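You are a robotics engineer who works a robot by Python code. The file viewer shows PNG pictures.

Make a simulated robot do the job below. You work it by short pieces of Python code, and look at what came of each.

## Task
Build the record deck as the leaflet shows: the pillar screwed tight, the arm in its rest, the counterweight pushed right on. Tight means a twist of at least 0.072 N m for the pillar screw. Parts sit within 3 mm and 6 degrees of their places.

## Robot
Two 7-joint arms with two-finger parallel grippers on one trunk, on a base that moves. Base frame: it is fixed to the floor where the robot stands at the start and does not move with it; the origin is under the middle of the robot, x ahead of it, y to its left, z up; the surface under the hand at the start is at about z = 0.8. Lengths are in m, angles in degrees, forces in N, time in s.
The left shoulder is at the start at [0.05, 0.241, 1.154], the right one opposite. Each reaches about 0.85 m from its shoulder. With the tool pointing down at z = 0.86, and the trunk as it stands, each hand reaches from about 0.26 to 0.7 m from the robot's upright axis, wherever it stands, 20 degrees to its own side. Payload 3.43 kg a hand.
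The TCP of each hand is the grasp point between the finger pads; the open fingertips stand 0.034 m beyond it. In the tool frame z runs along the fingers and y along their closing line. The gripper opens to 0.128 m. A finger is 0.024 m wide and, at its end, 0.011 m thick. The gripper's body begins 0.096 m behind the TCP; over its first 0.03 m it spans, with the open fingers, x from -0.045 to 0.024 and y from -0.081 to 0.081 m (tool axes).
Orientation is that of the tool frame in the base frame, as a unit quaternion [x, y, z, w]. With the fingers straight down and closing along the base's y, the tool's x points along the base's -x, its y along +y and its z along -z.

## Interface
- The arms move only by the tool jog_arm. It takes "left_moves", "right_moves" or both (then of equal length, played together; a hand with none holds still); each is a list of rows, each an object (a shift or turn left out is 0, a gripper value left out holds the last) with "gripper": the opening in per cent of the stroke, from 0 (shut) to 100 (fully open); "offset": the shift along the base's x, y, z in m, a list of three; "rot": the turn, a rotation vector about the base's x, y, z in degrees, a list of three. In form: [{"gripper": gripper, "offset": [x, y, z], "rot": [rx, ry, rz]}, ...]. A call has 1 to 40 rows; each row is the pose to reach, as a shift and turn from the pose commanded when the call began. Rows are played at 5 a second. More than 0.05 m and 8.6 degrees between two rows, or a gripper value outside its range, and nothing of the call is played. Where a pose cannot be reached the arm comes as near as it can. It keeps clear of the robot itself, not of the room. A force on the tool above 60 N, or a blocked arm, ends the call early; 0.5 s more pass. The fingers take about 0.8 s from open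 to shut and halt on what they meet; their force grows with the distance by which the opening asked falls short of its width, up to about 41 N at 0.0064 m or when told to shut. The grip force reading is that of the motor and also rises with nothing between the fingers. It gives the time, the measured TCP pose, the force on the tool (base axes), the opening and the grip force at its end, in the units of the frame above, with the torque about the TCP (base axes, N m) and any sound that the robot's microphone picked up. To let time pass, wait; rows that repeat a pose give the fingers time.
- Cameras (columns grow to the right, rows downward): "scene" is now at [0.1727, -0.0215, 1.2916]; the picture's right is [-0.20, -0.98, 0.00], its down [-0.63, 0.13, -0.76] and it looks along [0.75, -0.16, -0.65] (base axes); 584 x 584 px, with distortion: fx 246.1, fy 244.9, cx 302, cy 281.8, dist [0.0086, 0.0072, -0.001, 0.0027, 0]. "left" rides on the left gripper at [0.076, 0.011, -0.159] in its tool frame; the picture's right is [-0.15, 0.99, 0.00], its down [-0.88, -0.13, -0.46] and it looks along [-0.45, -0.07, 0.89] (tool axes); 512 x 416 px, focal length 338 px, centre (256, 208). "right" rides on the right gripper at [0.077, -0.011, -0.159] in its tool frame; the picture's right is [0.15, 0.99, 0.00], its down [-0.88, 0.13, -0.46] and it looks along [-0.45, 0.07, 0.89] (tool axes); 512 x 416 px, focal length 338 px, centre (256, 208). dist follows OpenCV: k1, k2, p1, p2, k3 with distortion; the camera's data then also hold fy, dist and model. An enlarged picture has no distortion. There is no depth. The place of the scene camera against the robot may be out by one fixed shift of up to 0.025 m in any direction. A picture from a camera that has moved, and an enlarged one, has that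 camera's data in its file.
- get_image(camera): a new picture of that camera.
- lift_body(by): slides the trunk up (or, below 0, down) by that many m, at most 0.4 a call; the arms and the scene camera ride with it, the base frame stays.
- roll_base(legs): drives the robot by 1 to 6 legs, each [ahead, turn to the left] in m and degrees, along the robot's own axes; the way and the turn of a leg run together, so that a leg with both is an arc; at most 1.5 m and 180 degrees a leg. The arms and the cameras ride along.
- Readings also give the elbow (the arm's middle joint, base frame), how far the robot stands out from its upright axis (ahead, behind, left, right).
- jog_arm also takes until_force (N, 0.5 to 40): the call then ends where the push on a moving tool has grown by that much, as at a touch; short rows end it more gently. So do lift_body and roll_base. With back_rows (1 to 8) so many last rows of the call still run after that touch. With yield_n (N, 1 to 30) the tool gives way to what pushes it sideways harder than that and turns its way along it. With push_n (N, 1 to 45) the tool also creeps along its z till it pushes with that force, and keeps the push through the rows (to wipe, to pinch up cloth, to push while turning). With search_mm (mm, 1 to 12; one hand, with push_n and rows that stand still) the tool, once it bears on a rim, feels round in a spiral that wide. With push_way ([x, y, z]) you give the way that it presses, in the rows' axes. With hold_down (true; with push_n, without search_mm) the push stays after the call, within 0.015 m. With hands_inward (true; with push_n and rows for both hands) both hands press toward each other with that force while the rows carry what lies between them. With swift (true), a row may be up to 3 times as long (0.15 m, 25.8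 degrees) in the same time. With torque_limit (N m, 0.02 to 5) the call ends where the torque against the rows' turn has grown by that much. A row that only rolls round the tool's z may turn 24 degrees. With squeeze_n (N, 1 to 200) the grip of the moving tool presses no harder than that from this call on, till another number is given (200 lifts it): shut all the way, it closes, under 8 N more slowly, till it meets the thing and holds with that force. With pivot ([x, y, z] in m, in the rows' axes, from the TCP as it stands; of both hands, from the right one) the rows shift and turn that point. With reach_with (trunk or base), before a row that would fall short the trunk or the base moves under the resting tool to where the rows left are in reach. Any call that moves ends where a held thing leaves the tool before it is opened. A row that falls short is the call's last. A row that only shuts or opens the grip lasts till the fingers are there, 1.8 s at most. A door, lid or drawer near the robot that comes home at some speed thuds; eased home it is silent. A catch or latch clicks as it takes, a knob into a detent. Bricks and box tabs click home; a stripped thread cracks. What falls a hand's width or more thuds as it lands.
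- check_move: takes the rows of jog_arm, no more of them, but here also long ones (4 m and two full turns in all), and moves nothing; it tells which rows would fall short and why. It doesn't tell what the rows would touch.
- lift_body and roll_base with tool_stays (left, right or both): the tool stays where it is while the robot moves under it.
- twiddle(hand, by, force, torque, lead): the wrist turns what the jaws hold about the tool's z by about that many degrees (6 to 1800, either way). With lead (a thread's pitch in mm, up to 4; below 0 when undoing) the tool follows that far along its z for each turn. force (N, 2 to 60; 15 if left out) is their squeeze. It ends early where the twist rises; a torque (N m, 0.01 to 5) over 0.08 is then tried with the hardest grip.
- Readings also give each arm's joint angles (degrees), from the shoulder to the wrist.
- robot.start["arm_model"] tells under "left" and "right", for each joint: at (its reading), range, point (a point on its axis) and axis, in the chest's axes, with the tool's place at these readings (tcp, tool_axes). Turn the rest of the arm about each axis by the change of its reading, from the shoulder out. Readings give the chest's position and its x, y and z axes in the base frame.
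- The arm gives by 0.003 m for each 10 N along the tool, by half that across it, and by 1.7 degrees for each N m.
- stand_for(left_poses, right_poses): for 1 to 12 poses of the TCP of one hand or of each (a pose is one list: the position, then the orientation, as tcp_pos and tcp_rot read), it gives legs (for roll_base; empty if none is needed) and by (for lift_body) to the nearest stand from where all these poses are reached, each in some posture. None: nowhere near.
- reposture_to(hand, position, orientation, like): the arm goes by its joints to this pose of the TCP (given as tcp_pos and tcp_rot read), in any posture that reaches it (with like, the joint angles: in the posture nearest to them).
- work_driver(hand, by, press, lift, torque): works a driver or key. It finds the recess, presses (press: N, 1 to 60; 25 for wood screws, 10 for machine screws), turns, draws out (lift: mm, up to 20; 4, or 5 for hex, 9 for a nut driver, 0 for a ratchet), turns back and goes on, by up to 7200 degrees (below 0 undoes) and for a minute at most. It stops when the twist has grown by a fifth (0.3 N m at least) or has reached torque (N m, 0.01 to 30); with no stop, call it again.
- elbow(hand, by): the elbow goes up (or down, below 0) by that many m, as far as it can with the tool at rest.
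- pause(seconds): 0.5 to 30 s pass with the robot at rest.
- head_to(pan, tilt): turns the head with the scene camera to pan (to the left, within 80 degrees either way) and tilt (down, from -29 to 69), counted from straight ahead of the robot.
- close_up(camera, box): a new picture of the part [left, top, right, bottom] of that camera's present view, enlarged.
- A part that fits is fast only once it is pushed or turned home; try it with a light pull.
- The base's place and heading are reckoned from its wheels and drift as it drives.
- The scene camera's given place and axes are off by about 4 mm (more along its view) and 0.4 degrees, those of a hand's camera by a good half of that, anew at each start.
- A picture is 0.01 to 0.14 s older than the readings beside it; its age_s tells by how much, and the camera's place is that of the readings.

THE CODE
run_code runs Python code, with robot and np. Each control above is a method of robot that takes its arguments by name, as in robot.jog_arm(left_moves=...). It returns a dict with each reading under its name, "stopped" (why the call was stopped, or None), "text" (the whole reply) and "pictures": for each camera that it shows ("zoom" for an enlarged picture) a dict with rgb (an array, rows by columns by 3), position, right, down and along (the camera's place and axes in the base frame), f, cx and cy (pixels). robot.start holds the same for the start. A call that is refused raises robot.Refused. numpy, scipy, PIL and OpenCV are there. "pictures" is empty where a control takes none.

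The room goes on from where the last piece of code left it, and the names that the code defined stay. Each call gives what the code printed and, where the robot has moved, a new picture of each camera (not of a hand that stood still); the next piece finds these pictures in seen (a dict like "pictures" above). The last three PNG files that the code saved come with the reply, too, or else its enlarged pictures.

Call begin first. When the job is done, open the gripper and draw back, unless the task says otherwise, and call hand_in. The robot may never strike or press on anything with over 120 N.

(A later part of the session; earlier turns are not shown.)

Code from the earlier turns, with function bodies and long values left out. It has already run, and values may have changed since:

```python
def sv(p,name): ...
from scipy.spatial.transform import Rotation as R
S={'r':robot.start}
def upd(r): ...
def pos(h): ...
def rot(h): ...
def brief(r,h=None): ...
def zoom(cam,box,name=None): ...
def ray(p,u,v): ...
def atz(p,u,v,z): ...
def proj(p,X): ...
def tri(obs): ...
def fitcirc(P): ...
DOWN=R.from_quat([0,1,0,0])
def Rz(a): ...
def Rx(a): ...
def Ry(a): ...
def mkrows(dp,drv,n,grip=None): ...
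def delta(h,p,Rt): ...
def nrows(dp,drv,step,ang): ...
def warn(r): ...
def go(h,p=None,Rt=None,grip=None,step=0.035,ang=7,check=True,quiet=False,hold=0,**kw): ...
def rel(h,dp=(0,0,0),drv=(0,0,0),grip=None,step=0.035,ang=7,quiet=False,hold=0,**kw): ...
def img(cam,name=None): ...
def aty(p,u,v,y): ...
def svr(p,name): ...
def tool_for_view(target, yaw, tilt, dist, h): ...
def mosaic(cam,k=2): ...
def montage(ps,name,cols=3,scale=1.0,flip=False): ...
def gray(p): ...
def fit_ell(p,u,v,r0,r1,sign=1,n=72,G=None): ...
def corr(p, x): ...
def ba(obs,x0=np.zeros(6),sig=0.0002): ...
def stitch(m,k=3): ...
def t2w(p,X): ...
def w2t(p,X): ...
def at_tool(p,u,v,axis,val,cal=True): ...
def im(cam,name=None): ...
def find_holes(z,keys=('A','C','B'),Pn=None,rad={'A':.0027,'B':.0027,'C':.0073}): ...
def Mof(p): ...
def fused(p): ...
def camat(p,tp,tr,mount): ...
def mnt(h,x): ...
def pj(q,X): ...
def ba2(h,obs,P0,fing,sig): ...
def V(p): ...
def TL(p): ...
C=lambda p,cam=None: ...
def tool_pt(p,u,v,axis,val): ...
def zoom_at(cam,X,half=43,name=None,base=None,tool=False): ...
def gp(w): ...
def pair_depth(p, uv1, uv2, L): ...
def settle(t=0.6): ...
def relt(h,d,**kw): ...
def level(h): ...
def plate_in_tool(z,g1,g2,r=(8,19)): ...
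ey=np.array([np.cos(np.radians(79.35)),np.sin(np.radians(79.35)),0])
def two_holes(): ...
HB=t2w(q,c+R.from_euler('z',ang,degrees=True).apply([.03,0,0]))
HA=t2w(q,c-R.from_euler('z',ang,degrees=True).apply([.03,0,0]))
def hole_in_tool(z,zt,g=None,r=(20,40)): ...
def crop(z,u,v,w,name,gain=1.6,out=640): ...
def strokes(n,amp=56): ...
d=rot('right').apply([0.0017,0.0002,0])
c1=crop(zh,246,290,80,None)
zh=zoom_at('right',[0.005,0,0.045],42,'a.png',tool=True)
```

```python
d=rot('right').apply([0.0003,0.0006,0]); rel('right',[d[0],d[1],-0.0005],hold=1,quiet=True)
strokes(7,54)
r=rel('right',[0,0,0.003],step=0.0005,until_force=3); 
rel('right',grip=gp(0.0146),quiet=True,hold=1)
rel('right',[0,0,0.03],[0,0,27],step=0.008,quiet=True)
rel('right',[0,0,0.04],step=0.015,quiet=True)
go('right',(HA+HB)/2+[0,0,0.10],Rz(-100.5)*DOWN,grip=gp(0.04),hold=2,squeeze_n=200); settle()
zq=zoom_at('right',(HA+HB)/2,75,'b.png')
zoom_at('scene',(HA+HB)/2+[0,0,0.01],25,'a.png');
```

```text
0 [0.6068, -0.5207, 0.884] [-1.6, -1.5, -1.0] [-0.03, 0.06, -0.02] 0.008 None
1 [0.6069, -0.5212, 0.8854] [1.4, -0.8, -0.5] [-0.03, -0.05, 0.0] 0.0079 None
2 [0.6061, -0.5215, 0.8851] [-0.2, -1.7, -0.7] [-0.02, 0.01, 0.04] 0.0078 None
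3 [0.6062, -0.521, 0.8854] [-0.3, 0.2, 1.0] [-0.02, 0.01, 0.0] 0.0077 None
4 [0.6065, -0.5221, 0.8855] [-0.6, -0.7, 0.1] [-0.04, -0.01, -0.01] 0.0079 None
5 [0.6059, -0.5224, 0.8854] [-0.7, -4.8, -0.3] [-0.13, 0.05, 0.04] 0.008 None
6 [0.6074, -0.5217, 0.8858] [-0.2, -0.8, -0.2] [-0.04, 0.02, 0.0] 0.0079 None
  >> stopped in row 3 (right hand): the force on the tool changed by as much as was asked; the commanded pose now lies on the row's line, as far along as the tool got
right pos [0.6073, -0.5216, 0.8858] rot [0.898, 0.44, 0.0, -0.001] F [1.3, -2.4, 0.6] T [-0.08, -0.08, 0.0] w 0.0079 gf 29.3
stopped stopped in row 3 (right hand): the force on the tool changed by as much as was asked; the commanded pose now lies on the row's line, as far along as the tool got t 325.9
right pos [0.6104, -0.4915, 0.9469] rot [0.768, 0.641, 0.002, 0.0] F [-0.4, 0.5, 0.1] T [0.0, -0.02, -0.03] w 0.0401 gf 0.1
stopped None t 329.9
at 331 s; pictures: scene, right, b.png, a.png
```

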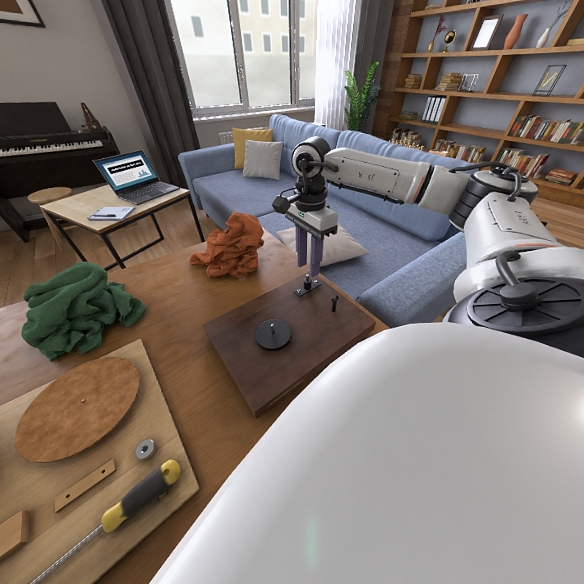

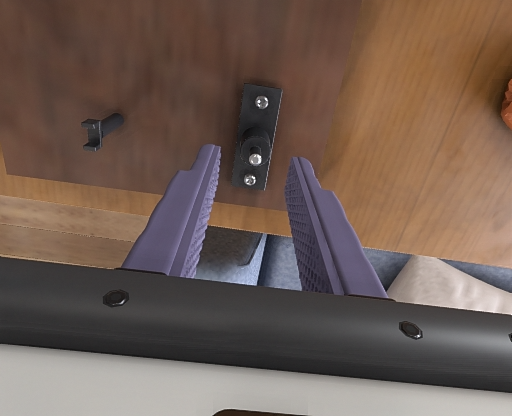

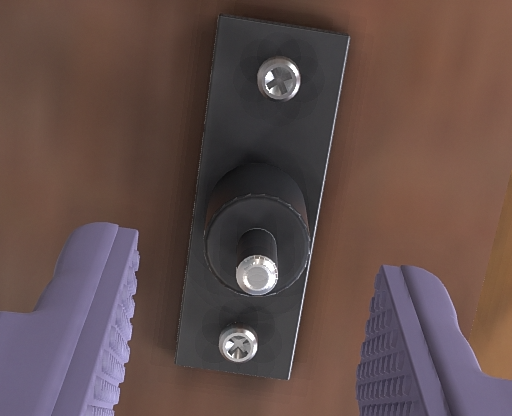

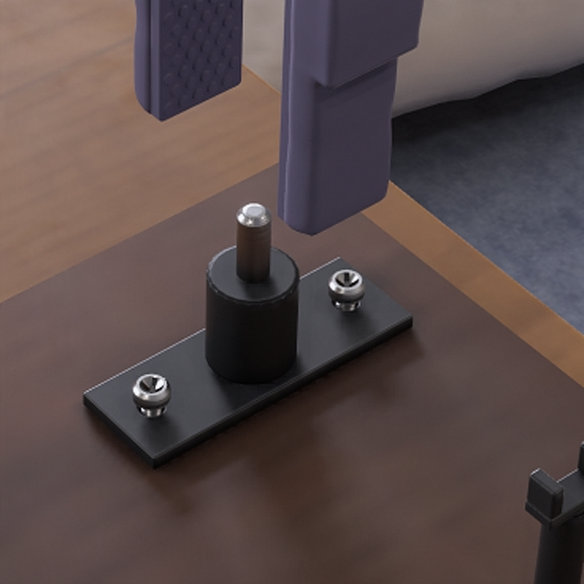

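```python
q=V(zq); SB=atz(q,279,79,.8565); SA=atz(q,238,346,.8565); print(SA,SB,np.linalg.norm(SA-SB))
rel('right',[0,0,0.05],quiet=True,grip=100)
upd(robot.head_to(pan=-10,tilt=45))
go('right',[0.56,0.05,0.98],Rz(-11)*DOWN,quiet=True,hold=2); settle()
d1=stitch(mosaic('right',2),2); sv(d1,'a.png')
go('right',[0.50,0.05,0.96],Rz(-30)*Ry(-22)*DOWN,quiet=True,hold=2); settle()
d2=stitch(mosaic('right',2),2); sv(d2,'b.png')
```

```text
[ 0.6059 -0.5218  0.8565] [ 0.6168 -0.4626  0.8565] 0.06016095173944255
at 340 s; pictures: scene, right, a.png, b.png
```

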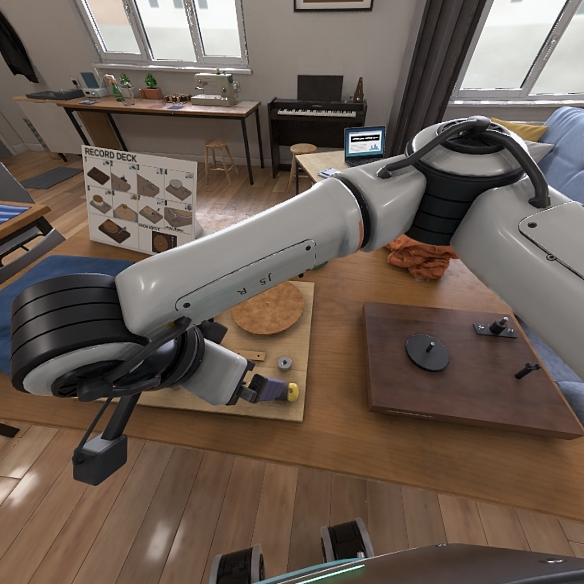

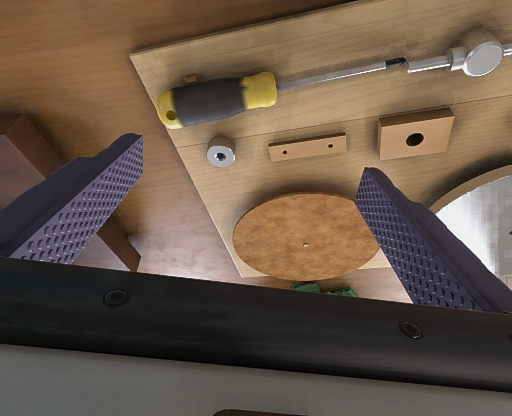

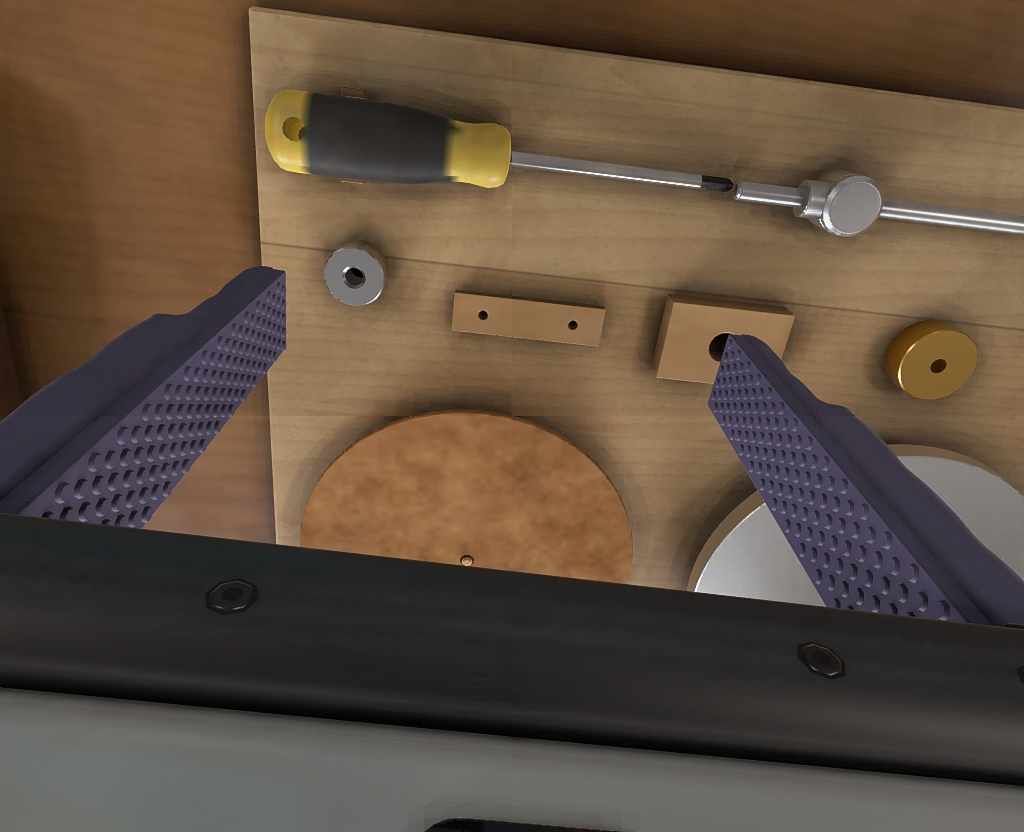

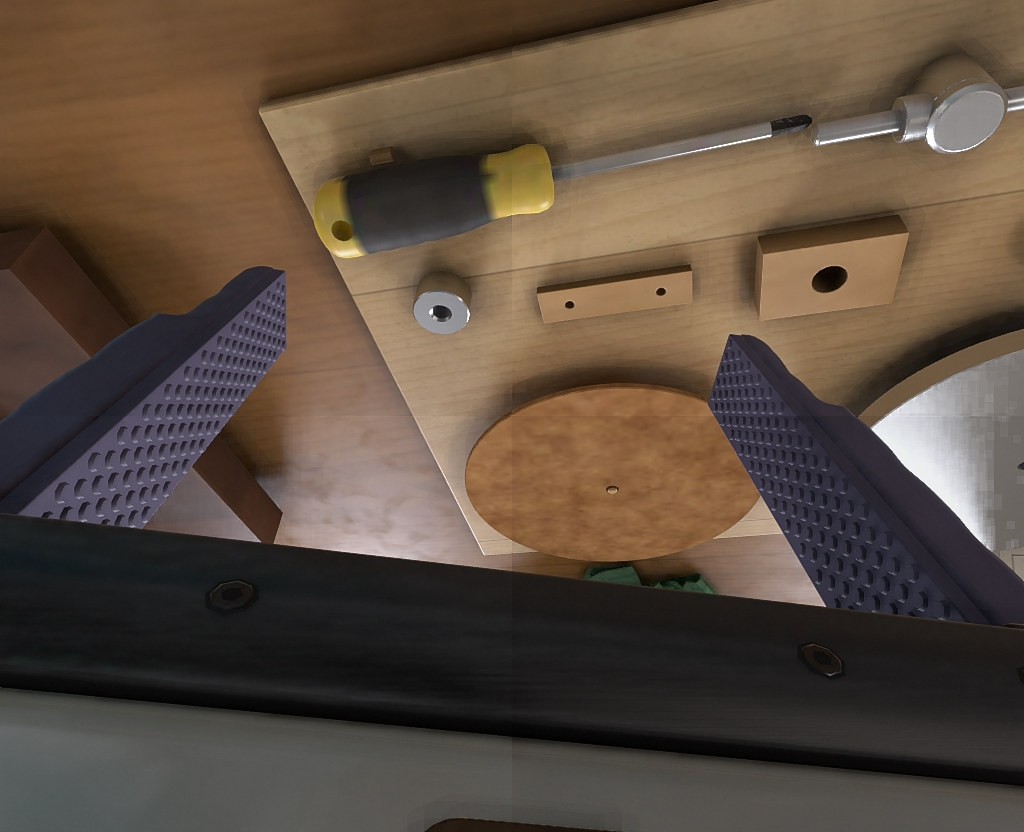

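```python
a,b=V(d1),V(d2); TP={}
for n_,pa,pb in [('tip',(734,185),(813,119)),('black',(702,182),(771,129)),('root',(511,159),(553,174)),('hang',(293,129),(342,231)),('end',(265,129),(315,220)),('stub',(735,191),(814,134)),('hub',(855,204),(968,119)),('cw',(354,277),(441,312)),('mat',(467,560.5),(612.5,490)),('tray',(250,9),(259,110)),('h2',(483,315),(569.5,304.5)),('h1',(573,325),(661,292))]:
    TP[n_],e=tri([(a,*pa),(b,*pb)]); print(n_,TP[n_],e)
for u,v0,v1 in [(300,90,173),(350,98,181),(400,105,184),(450,119,182),(490,122,188)]:
    p0,p1=atz(a,u+5,v0,.822),atz(a,u-5,v1,.822); print((p0+p1)/2,np.linalg.norm(p0-p1))
print('cw d',np.linalg.norm(atz(a,324,274,TP['cw'][2])-atz(a,385,281,TP['cw'][2])))
print('mat',fitcirc([atz(b,u,v,TP['mat'][2]) for u,v in [(465,485),(520,406),(620,387),(700,402),(720,532),(600,560),(500,537)]]))
def chk(h,p,Rt):
    dp,drv=delta(h,p,Rt); return robot.check_move(**{h+'_moves':[{'offset':[float(x) for x in dp],'rot':[float(x) for x in drv]}]})['text']
def frame(z,x):
    z=np.array(z,float);z/=np.linalg.norm(z); x=np.array(x,float); x-=z*(x@z); x/=np.linalg.norm(x); return R.from_matrix(np.c_[x,np.cross(z,x),z])
UP=np.array([0,0,1.])
print(chk('left',[0.527,0.035,0.85],Rz(-101)*DOWN)); print(chk('left',[0.527,0.035,0.85],Rz(79)*DOWN))
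for X in ([0.54,-0.05,1.0],[0.6,-0.1,1.0]):
  for el in (0,25,45):
    zd=ey*np.cos(np.radians(el))-UP*np.sin(np.radians(el))
    for s in (1,-1): print(X,el,s,chk('right',X,frame(zd,s*UP)))
```

```text
tip [0.5425 0.1545 0.814 ] [0.03, 0.03]
black [0.5402 0.1391 0.8155] [0.35, 0.35]
root [0.526  0.0535 0.8198] [0.27, 0.27]
hang [ 0.5085 -0.0332  0.8401] [0.05, 0.05]
end [ 0.5087 -0.0508  0.8225] [0.54, 0.54]
stub [0.5438 0.1528 0.8223] [0.09, 0.09]
hub [0.5495 0.2011 0.8346] [0.03, 0.03]
cw [ 0.5742 -0.022   0.8235] [0.01, 0.01]
mat [0.7362 0.0194 0.8326] [0.18, 0.18]
tray [ 0.4638 -0.0521  0.8072] [0.15, 0.15]
h2 [0.5987 0.0366 0.814 ] [0.0, 0.0]
h1 [0.6057 0.081  0.8148] [0.02, 0.02]
[ 0.5111 -0.0359  0.822 ] 0.034013398204818385
[ 0.5152 -0.0151  0.822 ] 0.034084235183538224
[0.5182 0.0062 0.822 ] 0.03246245741422116
[0.5214 0.0275 0.822 ] 0.02608698786496846
[0.5241 0.0447 0.822 ] 0.027313417155680718
cw d 0.02836793559261007
mat (array([0.7336, 0.0177]), np.float64(0.0929189043039861), array([-0.0021,  0.0013,  0.0001, -0.0007,  0.0004, -0.0009,  0.0018]))
left hand would fall short: row 1 (row 1: the arm would meet the other arm; short by 0.14 m and 33.0 degrees; no clear posture reaches the last pose from here; it does with the base -0.1 m ahead and 0.0 to the left; it does with the tool turned by [3.0, 15.0, 0.0] degrees about the base axes; with reach_with the robot looks for a place from which the rows are in reach)
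left hand would fall short: row 1 (row 1: the arm would meet the other arm; short by 0.137 m and 22.0 degrees; no clear posture reaches the last pose from here; it does with the base -0.1 m ahead and 0.0 to the left; it does with the tool turned by [-8.0, 12.0, 0.0] degrees about the base axes; with reach_with the robot looks for a place from which the rows are in reach)
[0.54, -0.05, 1.0] 0 1 every row is in reach
[0.54, -0.05, 1.0] 0 -1 right hand would fall short: row 1 (row 1: joint 4 at its end (1 is at the shoulder); short by 0.067 m and 71.0 degrees; another posture of the arm reaches the last pose; with reach_with the robot looks for a place from which the rows are in reach)
[0.54, -0.05, 1.0] 25 1 every row is in reach
[0.54, -0.05, 1.0] 25 -1 right hand would fall short: row 1 (row 1: joint 4 at its end (1 is at the shoulder); short by 0.057 m and 57.0 degrees; another posture of the arm reaches the last pose; with reach_with the robot looks for a place from which the rows are in reach)
[0.54, -0.05, 1.0] 45 1 every row is in reach
[0.54, -0.05, 1.0] 45 -1 every row is in reach
[0.6, -0.1, 1.0] 0 1 every row is in reach
[0.6, -0.1, 1.0] 0 -1 right hand would fall short: row 1 (row 1: joint 4 at its end (1 is at the shoulder); short by 0.108 m and 72.0 degrees; another posture of the arm reaches the last pose; with reach_with the robot looks for a place from which the rows are in reach)
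[0.6, -0.1, 1.0] 25 1 every row is in reach
[0.6, -0.1, 1.0] 25 -1 right hand would fall short: row 1 (row 1: joint 4 at its end (1 is at the shoulder); short by 0.083 m and 52.0 degrees; another posture of the arm reaches the last pose; with reach_with the robot looks for a place from which the rows are in reach)
[0.6, -0.1, 1.0] 45 1 every row is in reach
[0.6, -0.1, 1.0] 45 -1 right hand would fall short: row 1 (row 1: joint 7 at its end (1 is at the shoulder); short by 0.02 m and 12.0 degrees; another posture of the arm reaches the last pose; with reach_with the robot looks for a place from which the rows are in reach)
at 340 s; pictures: scene
```

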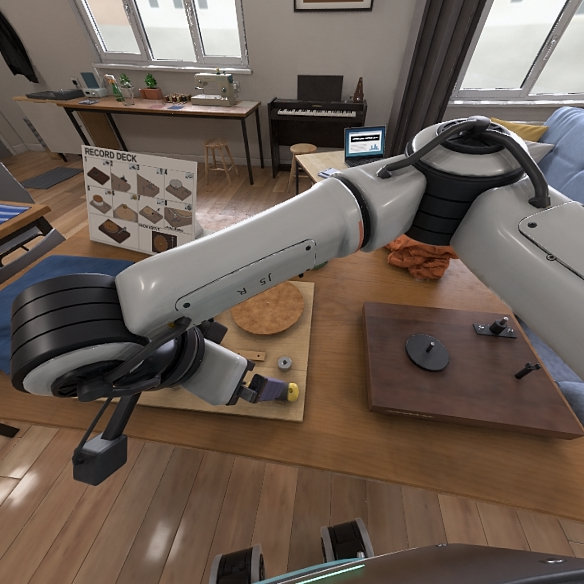

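```python
DRV0=dict(TP)
da=np.degrees(np.arctan2(TP['tip'][1]-TP['end'][1],TP['tip'][0]-TP['end'][0])); print(da)
du=np.array([np.cos(np.radians(da)),np.sin(np.radians(da)),0])
go('right',[0.56,-0.16,1.08],Rz(-70)*DOWN,quiet=True)
RH=frame(du,UP)
go('right',[0.54,-0.22,1.05],RH,grip=gp(0.06),hold=1)
print(S['r']['right_joint angles'])
GL=TP['root']-du*0.014
for yaw in (da-180,da): print(yaw,chk('left',GL+[0,0,0.12],Rz(yaw)*DOWN),'|',chk('left',GL+[0,0,0.025],Rz(yaw)*DOWN))
```

```text
80.65303952646991
right pos [0.5408, -0.2197, 1.0472] rot [0.539, 0.46, 0.538, -0.456] F [-0.1, 0.5, -0.4] T [-0.02, -0.01, -0.01] w 0.0597 gf 0.0
stopped None t 345.8
[70.7, 95.4, -97.7, 117.7, 7.7, 53.7, -121.0]
-99.34696047353009 every row is in reach | every row is in reach
80.65303952646991 every row is in reach | every row is in reach
at 346 s; pictures: scene, right
```

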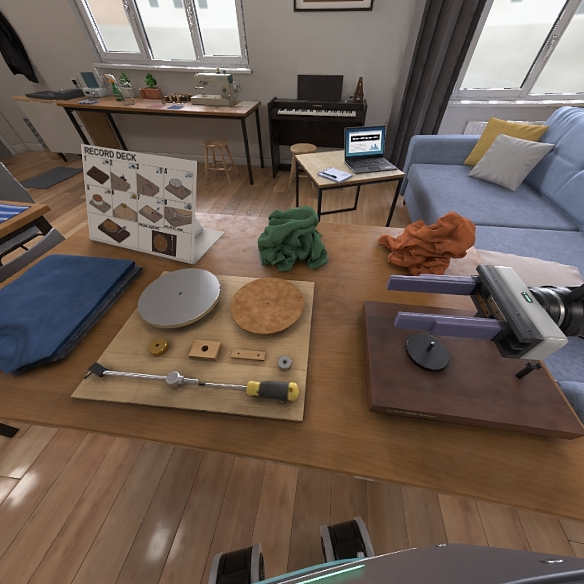

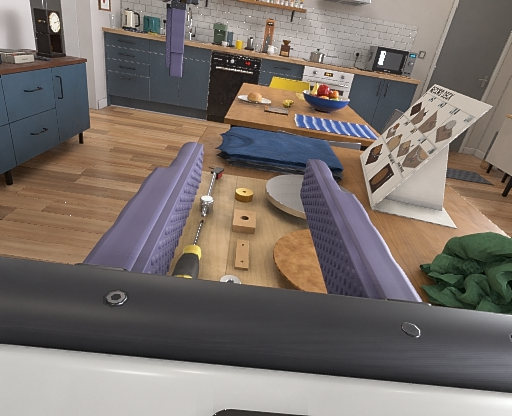

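```python
go('left',[0.55,0.15,1.02],Rz(-50)*DOWN,quiet=True,grip=gp(0.055))
go('left',GL+[0,0,0.09],Rz(da-180)*DOWN,hold=2,grip=gp(0.055)); settle()
print(S['r']['left_joint angles'])
zd=zoom_at('left',GL,130,'a.png'); q=V(zd)
print([proj(q,TP[k]) for k in('root','hang','end')], proj(q,GL), w2t(q,GL))
```

```text
left pos [0.5274, 0.0376, 0.9096] rot [0.762, 0.648, -0.001, 0.0] F [-0.3, 0.3, -0.2] T [-0.01, -0.03, 0.0] w 0.055 gf 0.1
stopped None t 350.0
[98.4, 18.4, -104.3, 108.3, 94.3, -76.4, -17.3]
[array([251.2404, 173.1071]), array([275.2377, 398.4945]), array([286.6454, 408.096 ])] [256.6925 208.6874] [ 0.0013 -0.0039  0.0903]
at 351 s; pictures: scene, right, left, a.png
```

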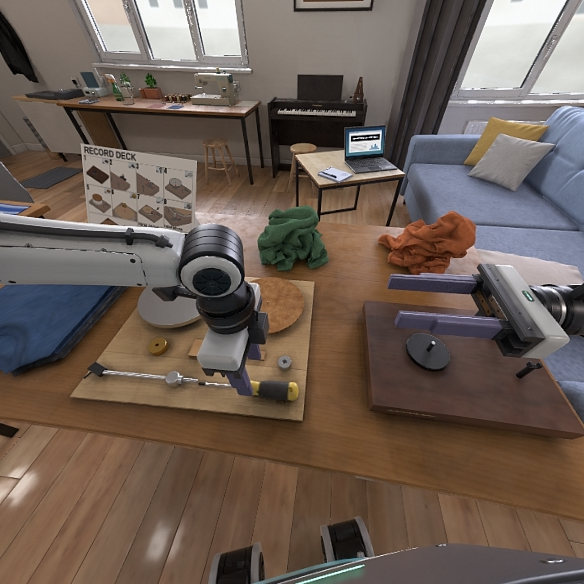

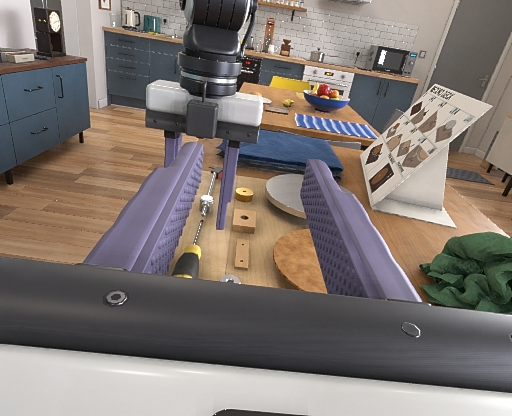

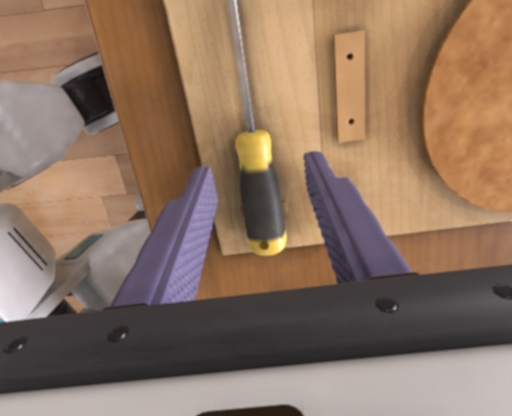

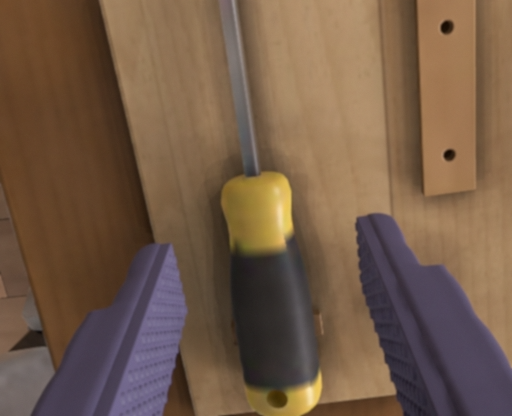

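```python
t=tool_pt(zd,252,177,2,0.0903); t2=tool_pt(zd,229,0,2,0.094); t3=tool_pt(zd,286,400,2,0.086); print(t,t2,t3)
d=rot('left').apply([t[0]-0.014,t[1],0]); d[2]=-0.03
rel('left',d,hold=1,step=0.012,quiet=True); settle()
rel('left',[0,0,0.8455-pos('left')[2]],hold=2,step=0.008,until_force=5); settle()
zd=zoom_at('left',[0,0,0.025],130,'a.png',tool=True); print(V(zd)['tp'],[proj(TL(zd),[x,0,0.025]) for x in(0.06,0.014,-0.04)])
```

```text
[ 0.0138 -0.0038  0.0903] [ 0.0744 -0.0024  0.094 ] [-0.085 -0.004  0.086]
left pos [0.5225, 0.0375, 0.8449] rot [0.761, 0.649, -0.001, 0.0] F [1.0, -0.5, 0.0] T [0.01, -0.01, 0.02] w 0.055 gf 0.1
stopped None t 354.2
[0.5226 0.0373 0.8452] [array([223.8144,  -3.5609]), array([249.8465, 163.5439]), array([274.0835, 319.1251])]
at 355 s; pictures: scene, left, a.png
```

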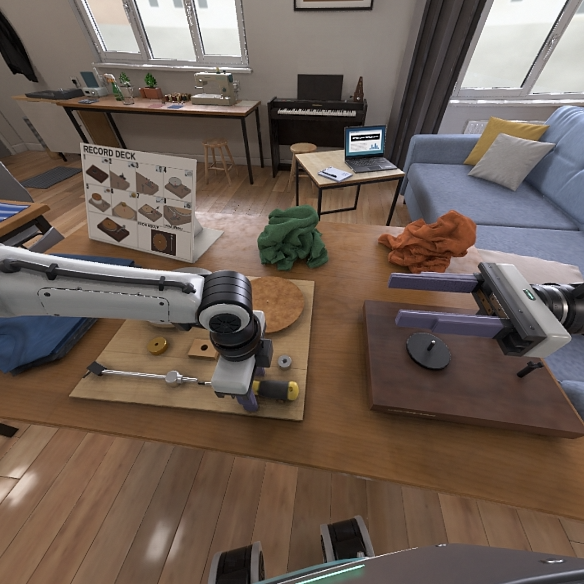

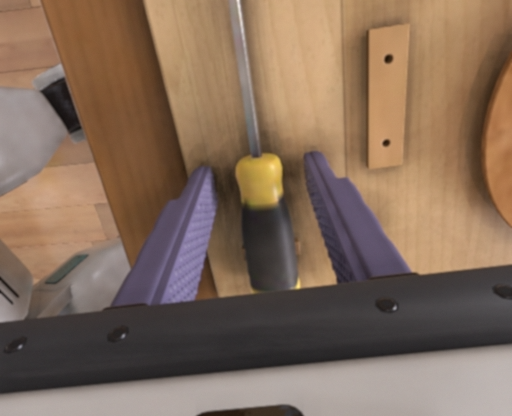

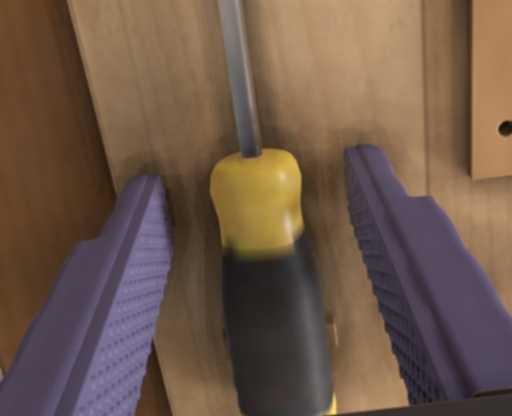

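```python
d=rot('left').apply([0,0.0006,0]); rel('left',d,[0,0,-0.6],quiet=True)
rel('left',grip=0,hold=1); settle(); brief(S['r'],'left')
LPICK=(pos('left').copy(),rot('left'))
rel('left',-du*0.007+[0,0,0.002],step=0.002,quiet=True)
rel('left',[0,0,0.03],step=0.006); settle()
zd2=zoom_at('left',[0,0,0.025],130,'a.png',tool=True)
zoom_at('scene',TP['tip'],60,'b.png');
```

```text
left pos [0.5239, 0.0391, 0.844] rot [0.764, 0.645, -0.002, -0.001] F [0.8, 0.0, -0.2] T [-0.03, -0.01, -0.04] w 0.0266 gf 40.6
stopped None t 356.5
left pos [0.5239, 0.0391, 0.844] rot [0.764, 0.645, -0.002, -0.001] F [-1.1, -1.0, 0.4] T [-0.02, 0.01, -0.02] w 0.0266 gf 41.1
stopped None t 357.1
left pos [0.5218, 0.0308, 0.8757] rot [0.764, 0.645, -0.002, -0.001] F [0.0, 1.1, -0.3] T [0.0, 0.0, -0.01] w 0.0266 gf 41.2
stopped None t 359.5
at 360 s; pictures: scene, left, a.png, b.png
```

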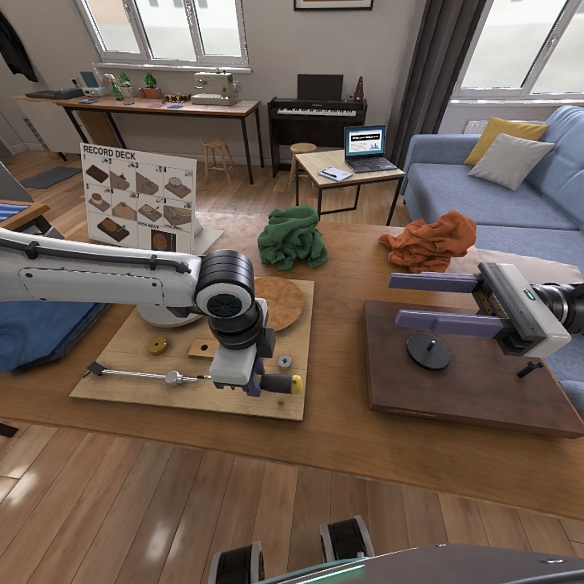

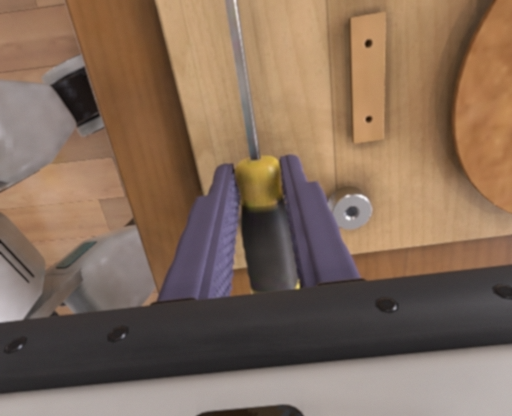

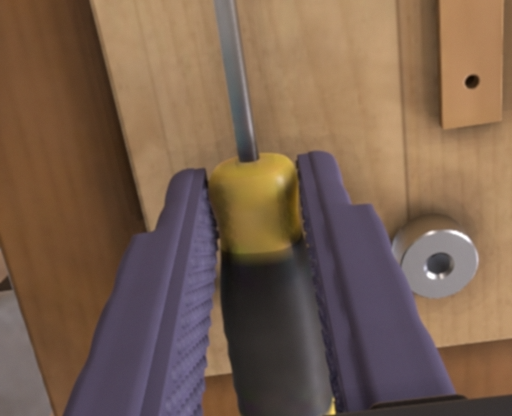

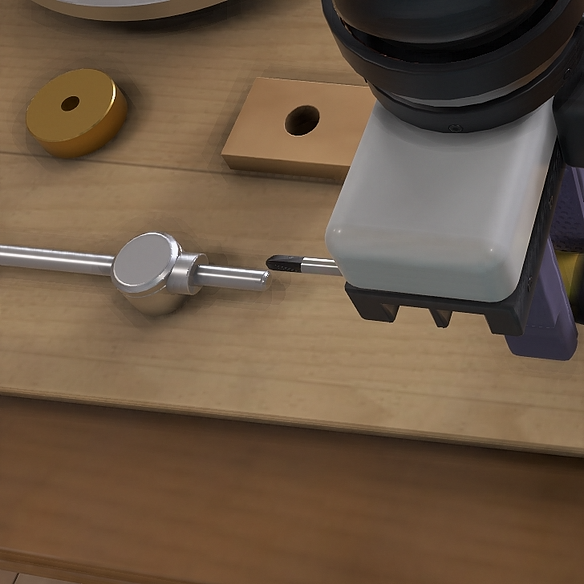

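```python
rel('left',[0,0,0.08],step=0.02,quiet=True)
Rl=R.from_rotvec(np.cross(du,UP)*np.radians(3))*Rz(da-180)*DOWN
go('left',[0.585,0.03,1.075],Rl,hold=2,step=0.025); settle()
upd(robot.head_to(pan=-10,tilt=35))
# driver axis as modelled in the left tool
DL={k:LPICK[1].inv().apply(TP[k]-LPICK[0]) for k in('tip','root','end')}; print(DL)
W={k:pos('left')+rot('left').apply(v) for k,v in DL.items()}; print(W)
go('right',W['end']-du*0.075,RH,hold=2); settle()
zr=zoom_at('right',W['root'],90,'a.png'); print({k:proj(V(zr),v) for k,v in W.items()})
zs=zoom_at('scene',W['root'],130,'b.png'); print({k:proj(zs,v) for k,v in W.items()})
```

```text
left pos [0.5855, 0.0287, 1.0738] rot [0.762, 0.647, 0.019, -0.018] F [0.4, 0.3, -0.9] T [-0.02, -0.01, 0.02] w 0.0266 gf 41.0
stopped None t 363.0
{'tip': array([ 0.117 , -0.0009,  0.0298]), 'root': array([ 0.0146, -0.0002,  0.0242]), 'end': array([-0.0912,  0.0002,  0.0216])}
{'tip': array([0.6036, 0.1459, 1.0505]), 'root': array([0.588 , 0.0446, 1.0509]), 'end': array([ 0.5715, -0.0599,  1.048 ])}
right pos [0.5565, -0.1303, 1.0518] rot [0.54, 0.457, 0.538, -0.459] F [0.1, 0.0, 0.2] T [0.02, -0.02, 0.03] w 0.0597 gf 0.0
stopped None t 366.2
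{'tip': array([251.8052, 157.1107]), 'root': array([255.8266, 208.4447]), 'end': array([260.4204, 315.8593])}
{'tip': array([141.2337, 282.5126]), 'root': array([292.3338, 292.9507]), 'end': array([455.3991, 307.9439])}
at 367 s; pictures: scene, right, left, a.png, b.png
```

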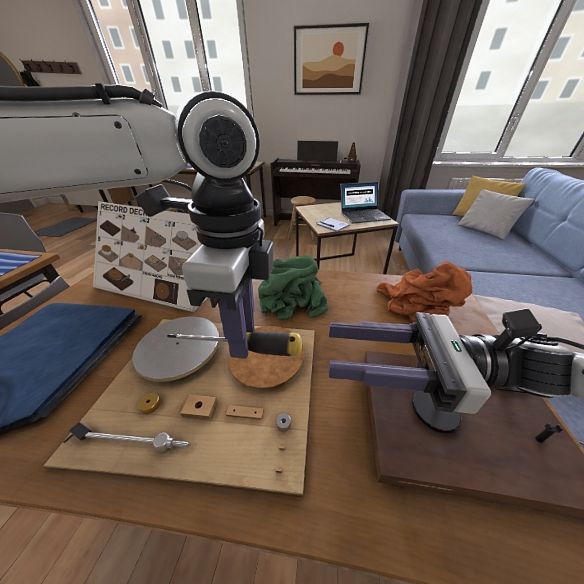

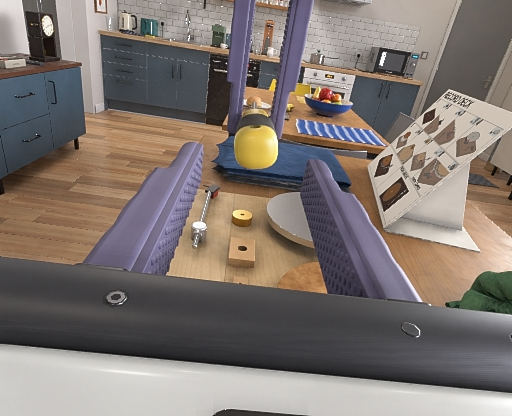

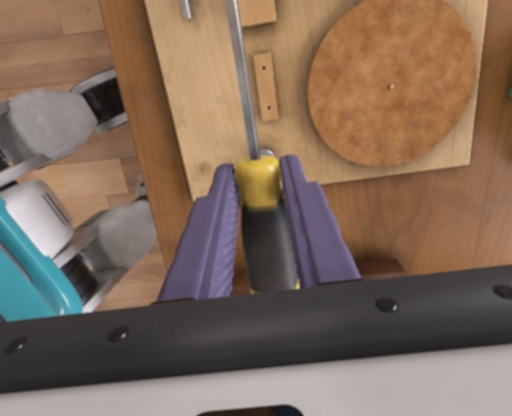

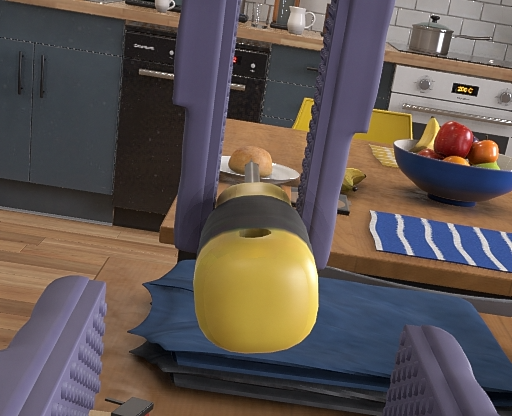

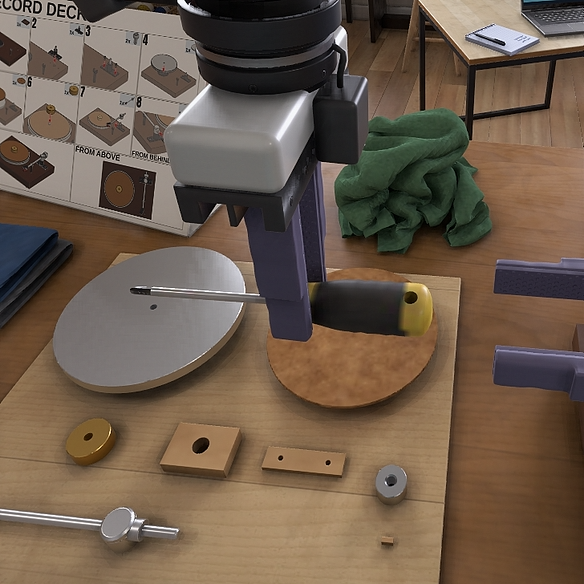

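```python
q=V(zr); ze=w2t(q,W['end'])[2]; zt=w2t(q,W['tip'])[2]
e=tool_pt(zr,256.5,285,2,ze+0.012); tp_=tool_pt(zr,251.8,163,2,zt); print(e,tp_,ze,np.degrees((tp_-e)[:2]/(tp_-e)[2]))
ax=(tp_-e)/np.linalg.norm(tp_-e); drv=rot('right').apply(np.degrees(np.cross([0,0,1],ax))); print(drv)
tgt=e+ax*(0.036-0.012)
d=rot('right').apply(tgt)
rel('right',d-rot('right').apply(ax)*0.06,drv,step=0.015,hold=1,quiet=True)
rel('right',rot('right').apply([0,0,0.06]),step=0.01,hold=2,until_force=5); settle()
zr2=zoom_at('right',[0,0,0.0],130,'a.png',tool=True); print([proj(TL(zr2),[0,0,z]) for z in(-.036,-.024,0,.034,.172)])
zs=zoom_at('scene',W['root']-du*0.03,100,'b.png')
```

```text
[0.0007 0.0018 0.0831] [-0.0036  0.0016  0.2793] 0.07107463197856255 [-1.2483 -0.0511]
[-1.2308  0.2052  0.055 ]
right pos [0.5777, -0.027, 1.0504] rot [0.545, 0.463, 0.533, -0.453] F [0.0, 0.9, 0.5] T [-0.02, -0.01, 0.01] w 0.0597 gf 0.0
stopped None t 371.1
[array([254.9971, 280.3503]), array([255.0313, 252.7804]), array([255.0868, 207.9533]), array([255.1453, 160.7112]), array([255.2707,  59.4493])]
at 372 s; pictures: scene, right, a.png, b.png
```

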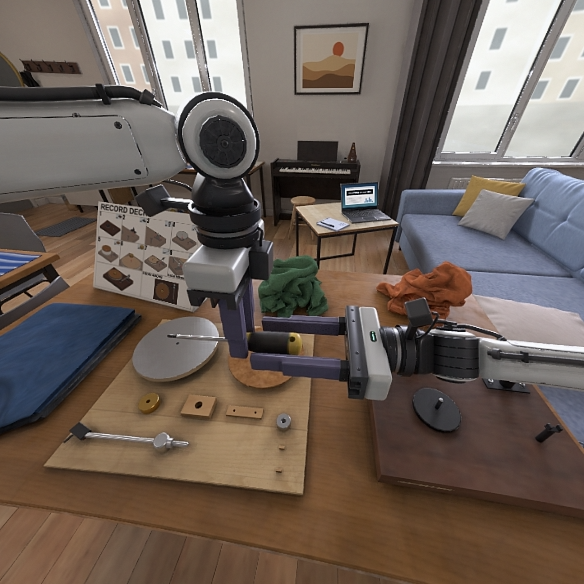

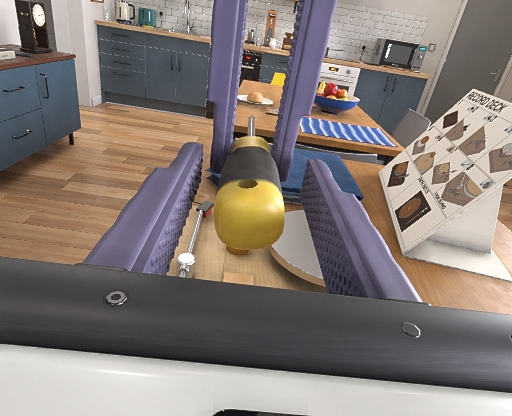

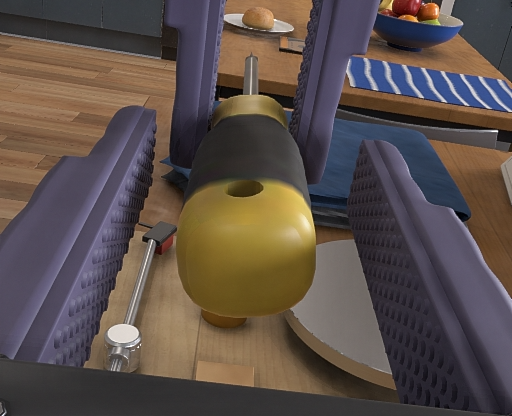

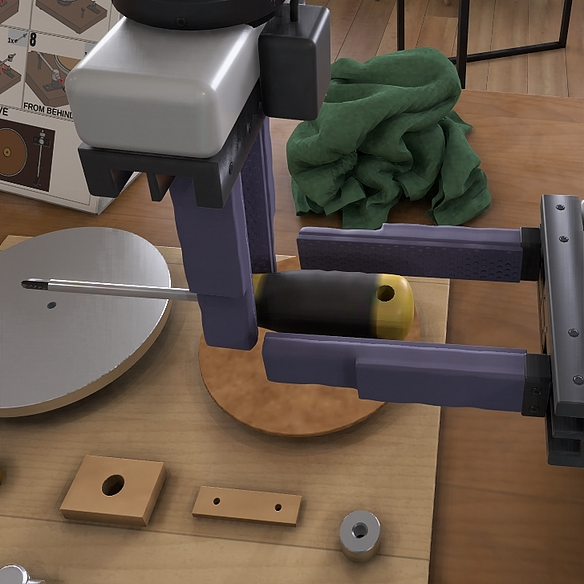

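```python
e=tool_pt(zr2,247,249,2,-0.024); tp_=tool_pt(zr2,251.5,54,2,0.172); print(e,tp_)
ax=(tp_-e)/np.linalg.norm(tp_-e); drv=rot('right').apply(np.degrees(np.cross([0,0,1],ax))); t=e+ax*0.024
rel('right',rot('right').apply([t[0],t[1],0]),drv,hold=2,quiet=True); settle()
zr2=zoom_at('right',[0,0,0.0],130,'b.png',tool=True)
r=rel('right',grip=0,hold=2,squeeze_n=200); settle(); brief(S['r'])
```

```text
[ 0.0007 -0.0019 -0.024 ] [ 0.0023 -0.0022  0.172 ]
right pos [0.5759, -0.0262, 1.0518] rot [0.543, 0.461, 0.534, -0.455] F [-0.7, -0.2, 0.4] T [-0.01, -0.02, -0.01] w 0.0322 gf 41.1
stopped None t 374.4
left pos [0.5856, 0.0288, 1.0742] rot [0.761, 0.648, 0.019, -0.018] F [-0.1, -1.4, -0.5] T [0.04, -0.01, -0.02] w 0.0266 gf 42.1
right pos [0.5759, -0.0262, 1.0518] rot [0.543, 0.461, 0.535, -0.455] F [0.7, 0.1, -0.5] T [0.02, -0.04, -0.03] w 0.0322 gf 40.6
stopped None t 375.0
at 375 s; pictures: scene, right, b.png
```

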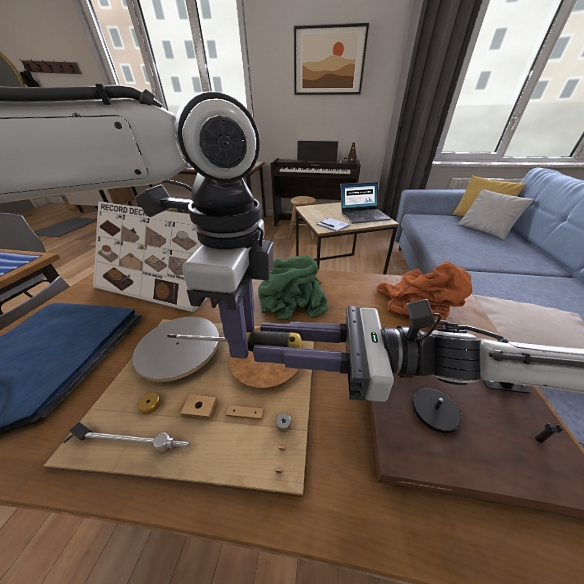

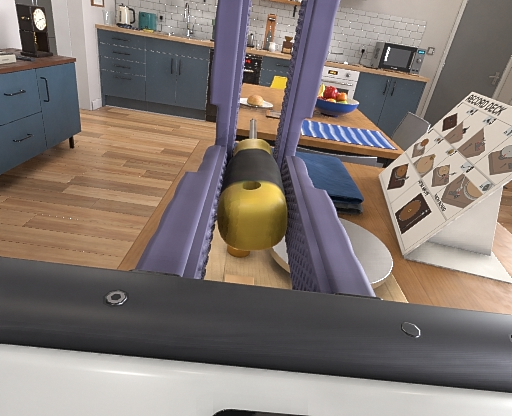

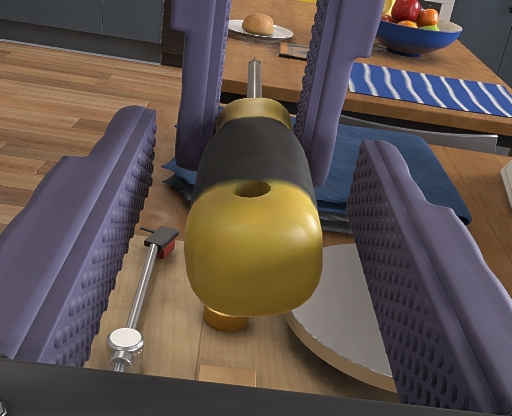

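```python
HAND={'left':(pos('left').copy(),rot('left')),'right':(pos('right').copy(),rot('right'))}
rel('left',grip=gp(0.06),hold=2,quiet=True)
rel('left',[0,0,0.055],step=0.012,hold=1,quiet=True); settle()
zt_r=zoom_at('right',[0,0,0.172],42,'a.png',tool=True); print(proj(TL(zt_r),[0,0,.172]))
go('left',[0.605,0.12,1.13],None,hold=2,quiet=True); settle()
tipw=pos('right')+rot('right').apply([0,0,0.172])
zt_l=zoom_at('left',tipw,42,'b.png'); print(proj(V(zt_l),tipw)); zt_r2=im('right'); brief(S['r'])
```

```text
[253.8207 209.7585]
[254.9977 206.7677]
left pos [0.6044, 0.1164, 1.1271] rot [0.762, 0.647, 0.02, -0.018] F [-0.7, 0.0, 0.4] T [-0.03, 0.01, 0.01] w 0.0605 gf 0.1
right pos [0.5759, -0.0262, 1.0516] rot [0.544, 0.461, 0.534, -0.455] F [-0.4, -0.1, 0.8] T [-0.07, 0.04, 0.0] w 0.0322 gf 40.3
stopped None t 380.2
at 380 s; pictures: scene, left, a.png, b.png
```

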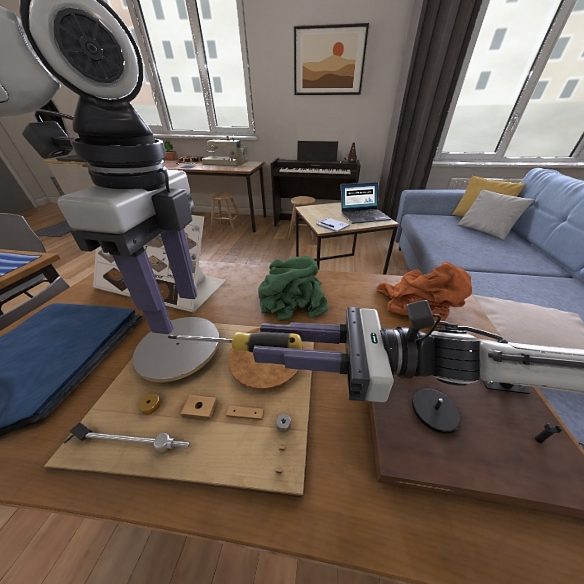

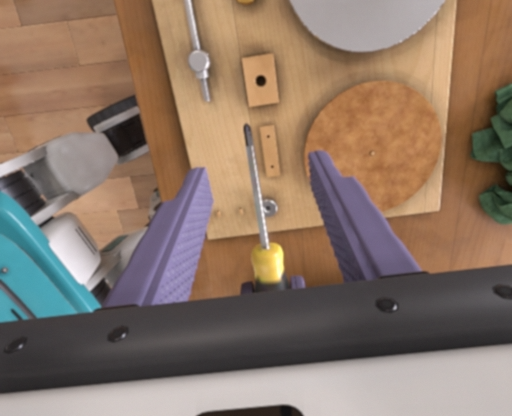

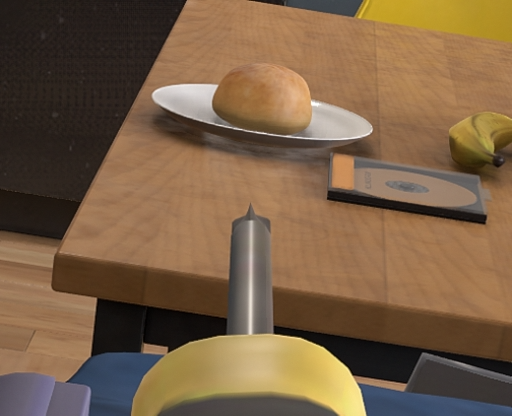

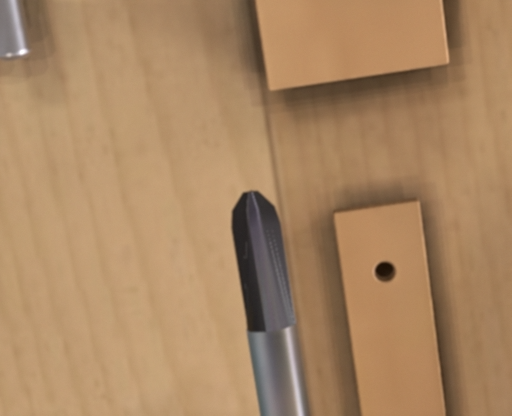

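```python
X,e=tri([(V(zt_r),251.3,215.5),(V(zt_l),251.5,191)]); TIP=w2t(V(zt_r),X); print(TIP,e)
TIP=tool_pt(zt_r,251.3,215.5,2,TIP[2]); print(TIP)
go('left',[0.55,0.36,1.13],Rz(-30)*DOWN,quiet=True,grip=100,check=False)
rel('right',[0.0,-0.10,0.09],step=0.03,quiet=True)
for yaw in(-100,-60,-140,-170): print(yaw,chk('right',SB+[0,0,0.174+0.04],Rz(yaw)*DOWN),chk('right',SA+[0,0,0.174+0.01],Rz(yaw)*DOWN))
go('right',[0.60,-0.33,1.14],Rz(-100)*DOWN,hold=1,step=0.02,ang=5)
upd(robot.head_to(pan=-55,tilt=38))
go('right',SB+[0,0,0.174+0.06],Rz(-100)*DOWN,hold=2,step=0.02); settle(); print(S['r']['text'])
```

```text
[-0.0014 -0.0001  0.174 ] [0.1, 0.1]
[-0.0014 -0.0002  0.174 ]
-100 every row is in reach every row is in reach
-60 every row is in reach every row is in reach
-140 every row is in reach every row is in reach
-170 every row is in reach every row is in reach
right pos [0.6037, -0.3304, 1.1417] rot [0.766, 0.642, -0.001, -0.003] F [-0.6, -1.1, -1.7] T [-0.01, 0.03, -0.01] w 0.0327 gf 40.6
stopped None t 388.0
right pos [0.6143, -0.4605, 1.0883] rot [0.766, 0.642, 0.0, 0.002] F [-0.6, 0.5, -0.7] T [0.0, -0.01, 0.01] w 0.0327 gf 41.2
stopped None t 391.6
time_s: 392.2
left_tcp_pos: [0.5499, 0.3644, 1.1306]
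left_tcp_rot: [0.26, 0.965, 0.0, 0.001]
left_force: [-0.6, 0.4, 0.8]
left_mean force: [0.07, 0.23, -0.06]
left_torque: [0.01, 0.02, -0.04]
left_grip_width: 0.1282
left_gripper_force: 0.2
left_joint angles: [124.1, 60.5, -100.2, 94.9, 108.5, -107.9, -0.9]
left_elbow: [0.2925, 0.4862, 1.2666]
right_tcp_pos: [0.6143, -0.4604, 1.0885]
right_tcp_rot: [0.766, 0.642, 0.0, 0.002]
right_force: [-0.3, 0.6, -1.1]
right_mean force: [-0.02, 0.28, -0.84]
right_torque: [0.01, -0.02, 0.0]
right_grip_width: 0.0327
right_gripper_force: 40.7
right_joint angles: [120.4, 76.6, -99.0, 92.7, -82.1, 110.1, -56.5]
right_elbow: [0.3485, -0.5539, 1.2193]
trunk travel left (down, up): [-0.347, 0.054]
robot x, y, heading: [0.1547, -0.0301, 6.7]
stands out: [0.493, 0.28, 0.566, 0.594]
chest position: [0.1578, -0.0321, 1.1757]
chest axes: [[0.9936, 0.1129, -0.0001], [-0.1129, 0.9936, 0.0001], [0.0001, -0.0001, 1.0]]
head pan, tilt: [-54.9, 37.9]
at 392 s; pictures: scene, right, left
```

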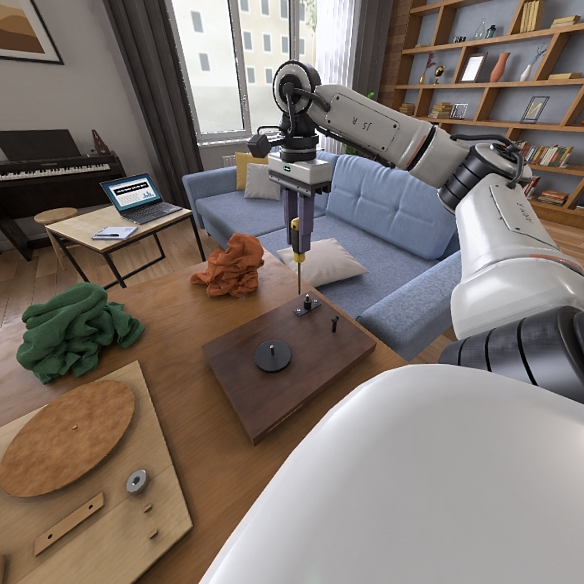

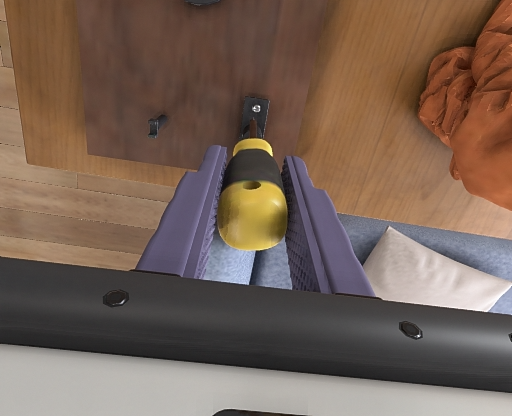

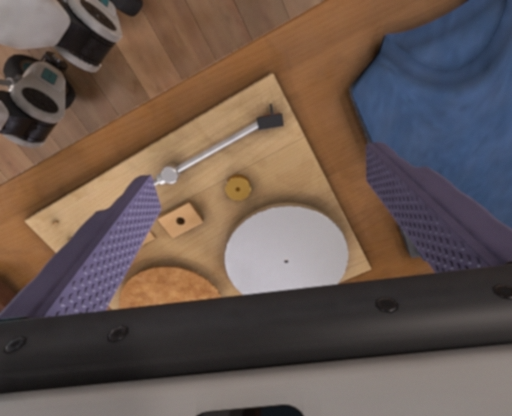

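```python
r=upd(robot.lift_body(by=0.04,tool_stays='right')); warn(r); print(r['right_joint angles']); settle()
def tipw(): return pos('right')+rot('right').apply(TIP)
go('right',SB+[0,0,0.025]-(Rz(-100)*DOWN).apply(TIP),Rz(-100)*DOWN,hold=2,step=0.012); settle()
zt=zoom_at('right',[0,0,0.185],42,'a.png',tool=True); q=V(zt); print(q['tp'],proj(q,SB),proj(TL(zt),TIP),proj(TL(zt),TIP+[0,0,.025]))
zoom_at('scene',SB+[0,0,0.01],25,'b.png'); print(S['r']['right_joint angles'])
```

```text
[119.0, 78.8, -103.4, 95.7, -83.1, 104.5, -56.4]
right pos [0.6177, -0.4601, 1.0544] rot [0.766, 0.642, 0.0, 0.002] F [0.7, 0.4, -1.1] T [0.01, -0.02, 0.0] w 0.0327 gf 40.6
stopped None t 395.2
[ 0.6172 -0.4601  1.0548] [249.0601 205.1118] [251.3 233.8] [251.5015 200.5234]
[115.1, 79.7, -104.7, 96.8, -84.7, 99.4, -56.5]
at 396 s; pictures: scene, right, left, a.png, b.png
```

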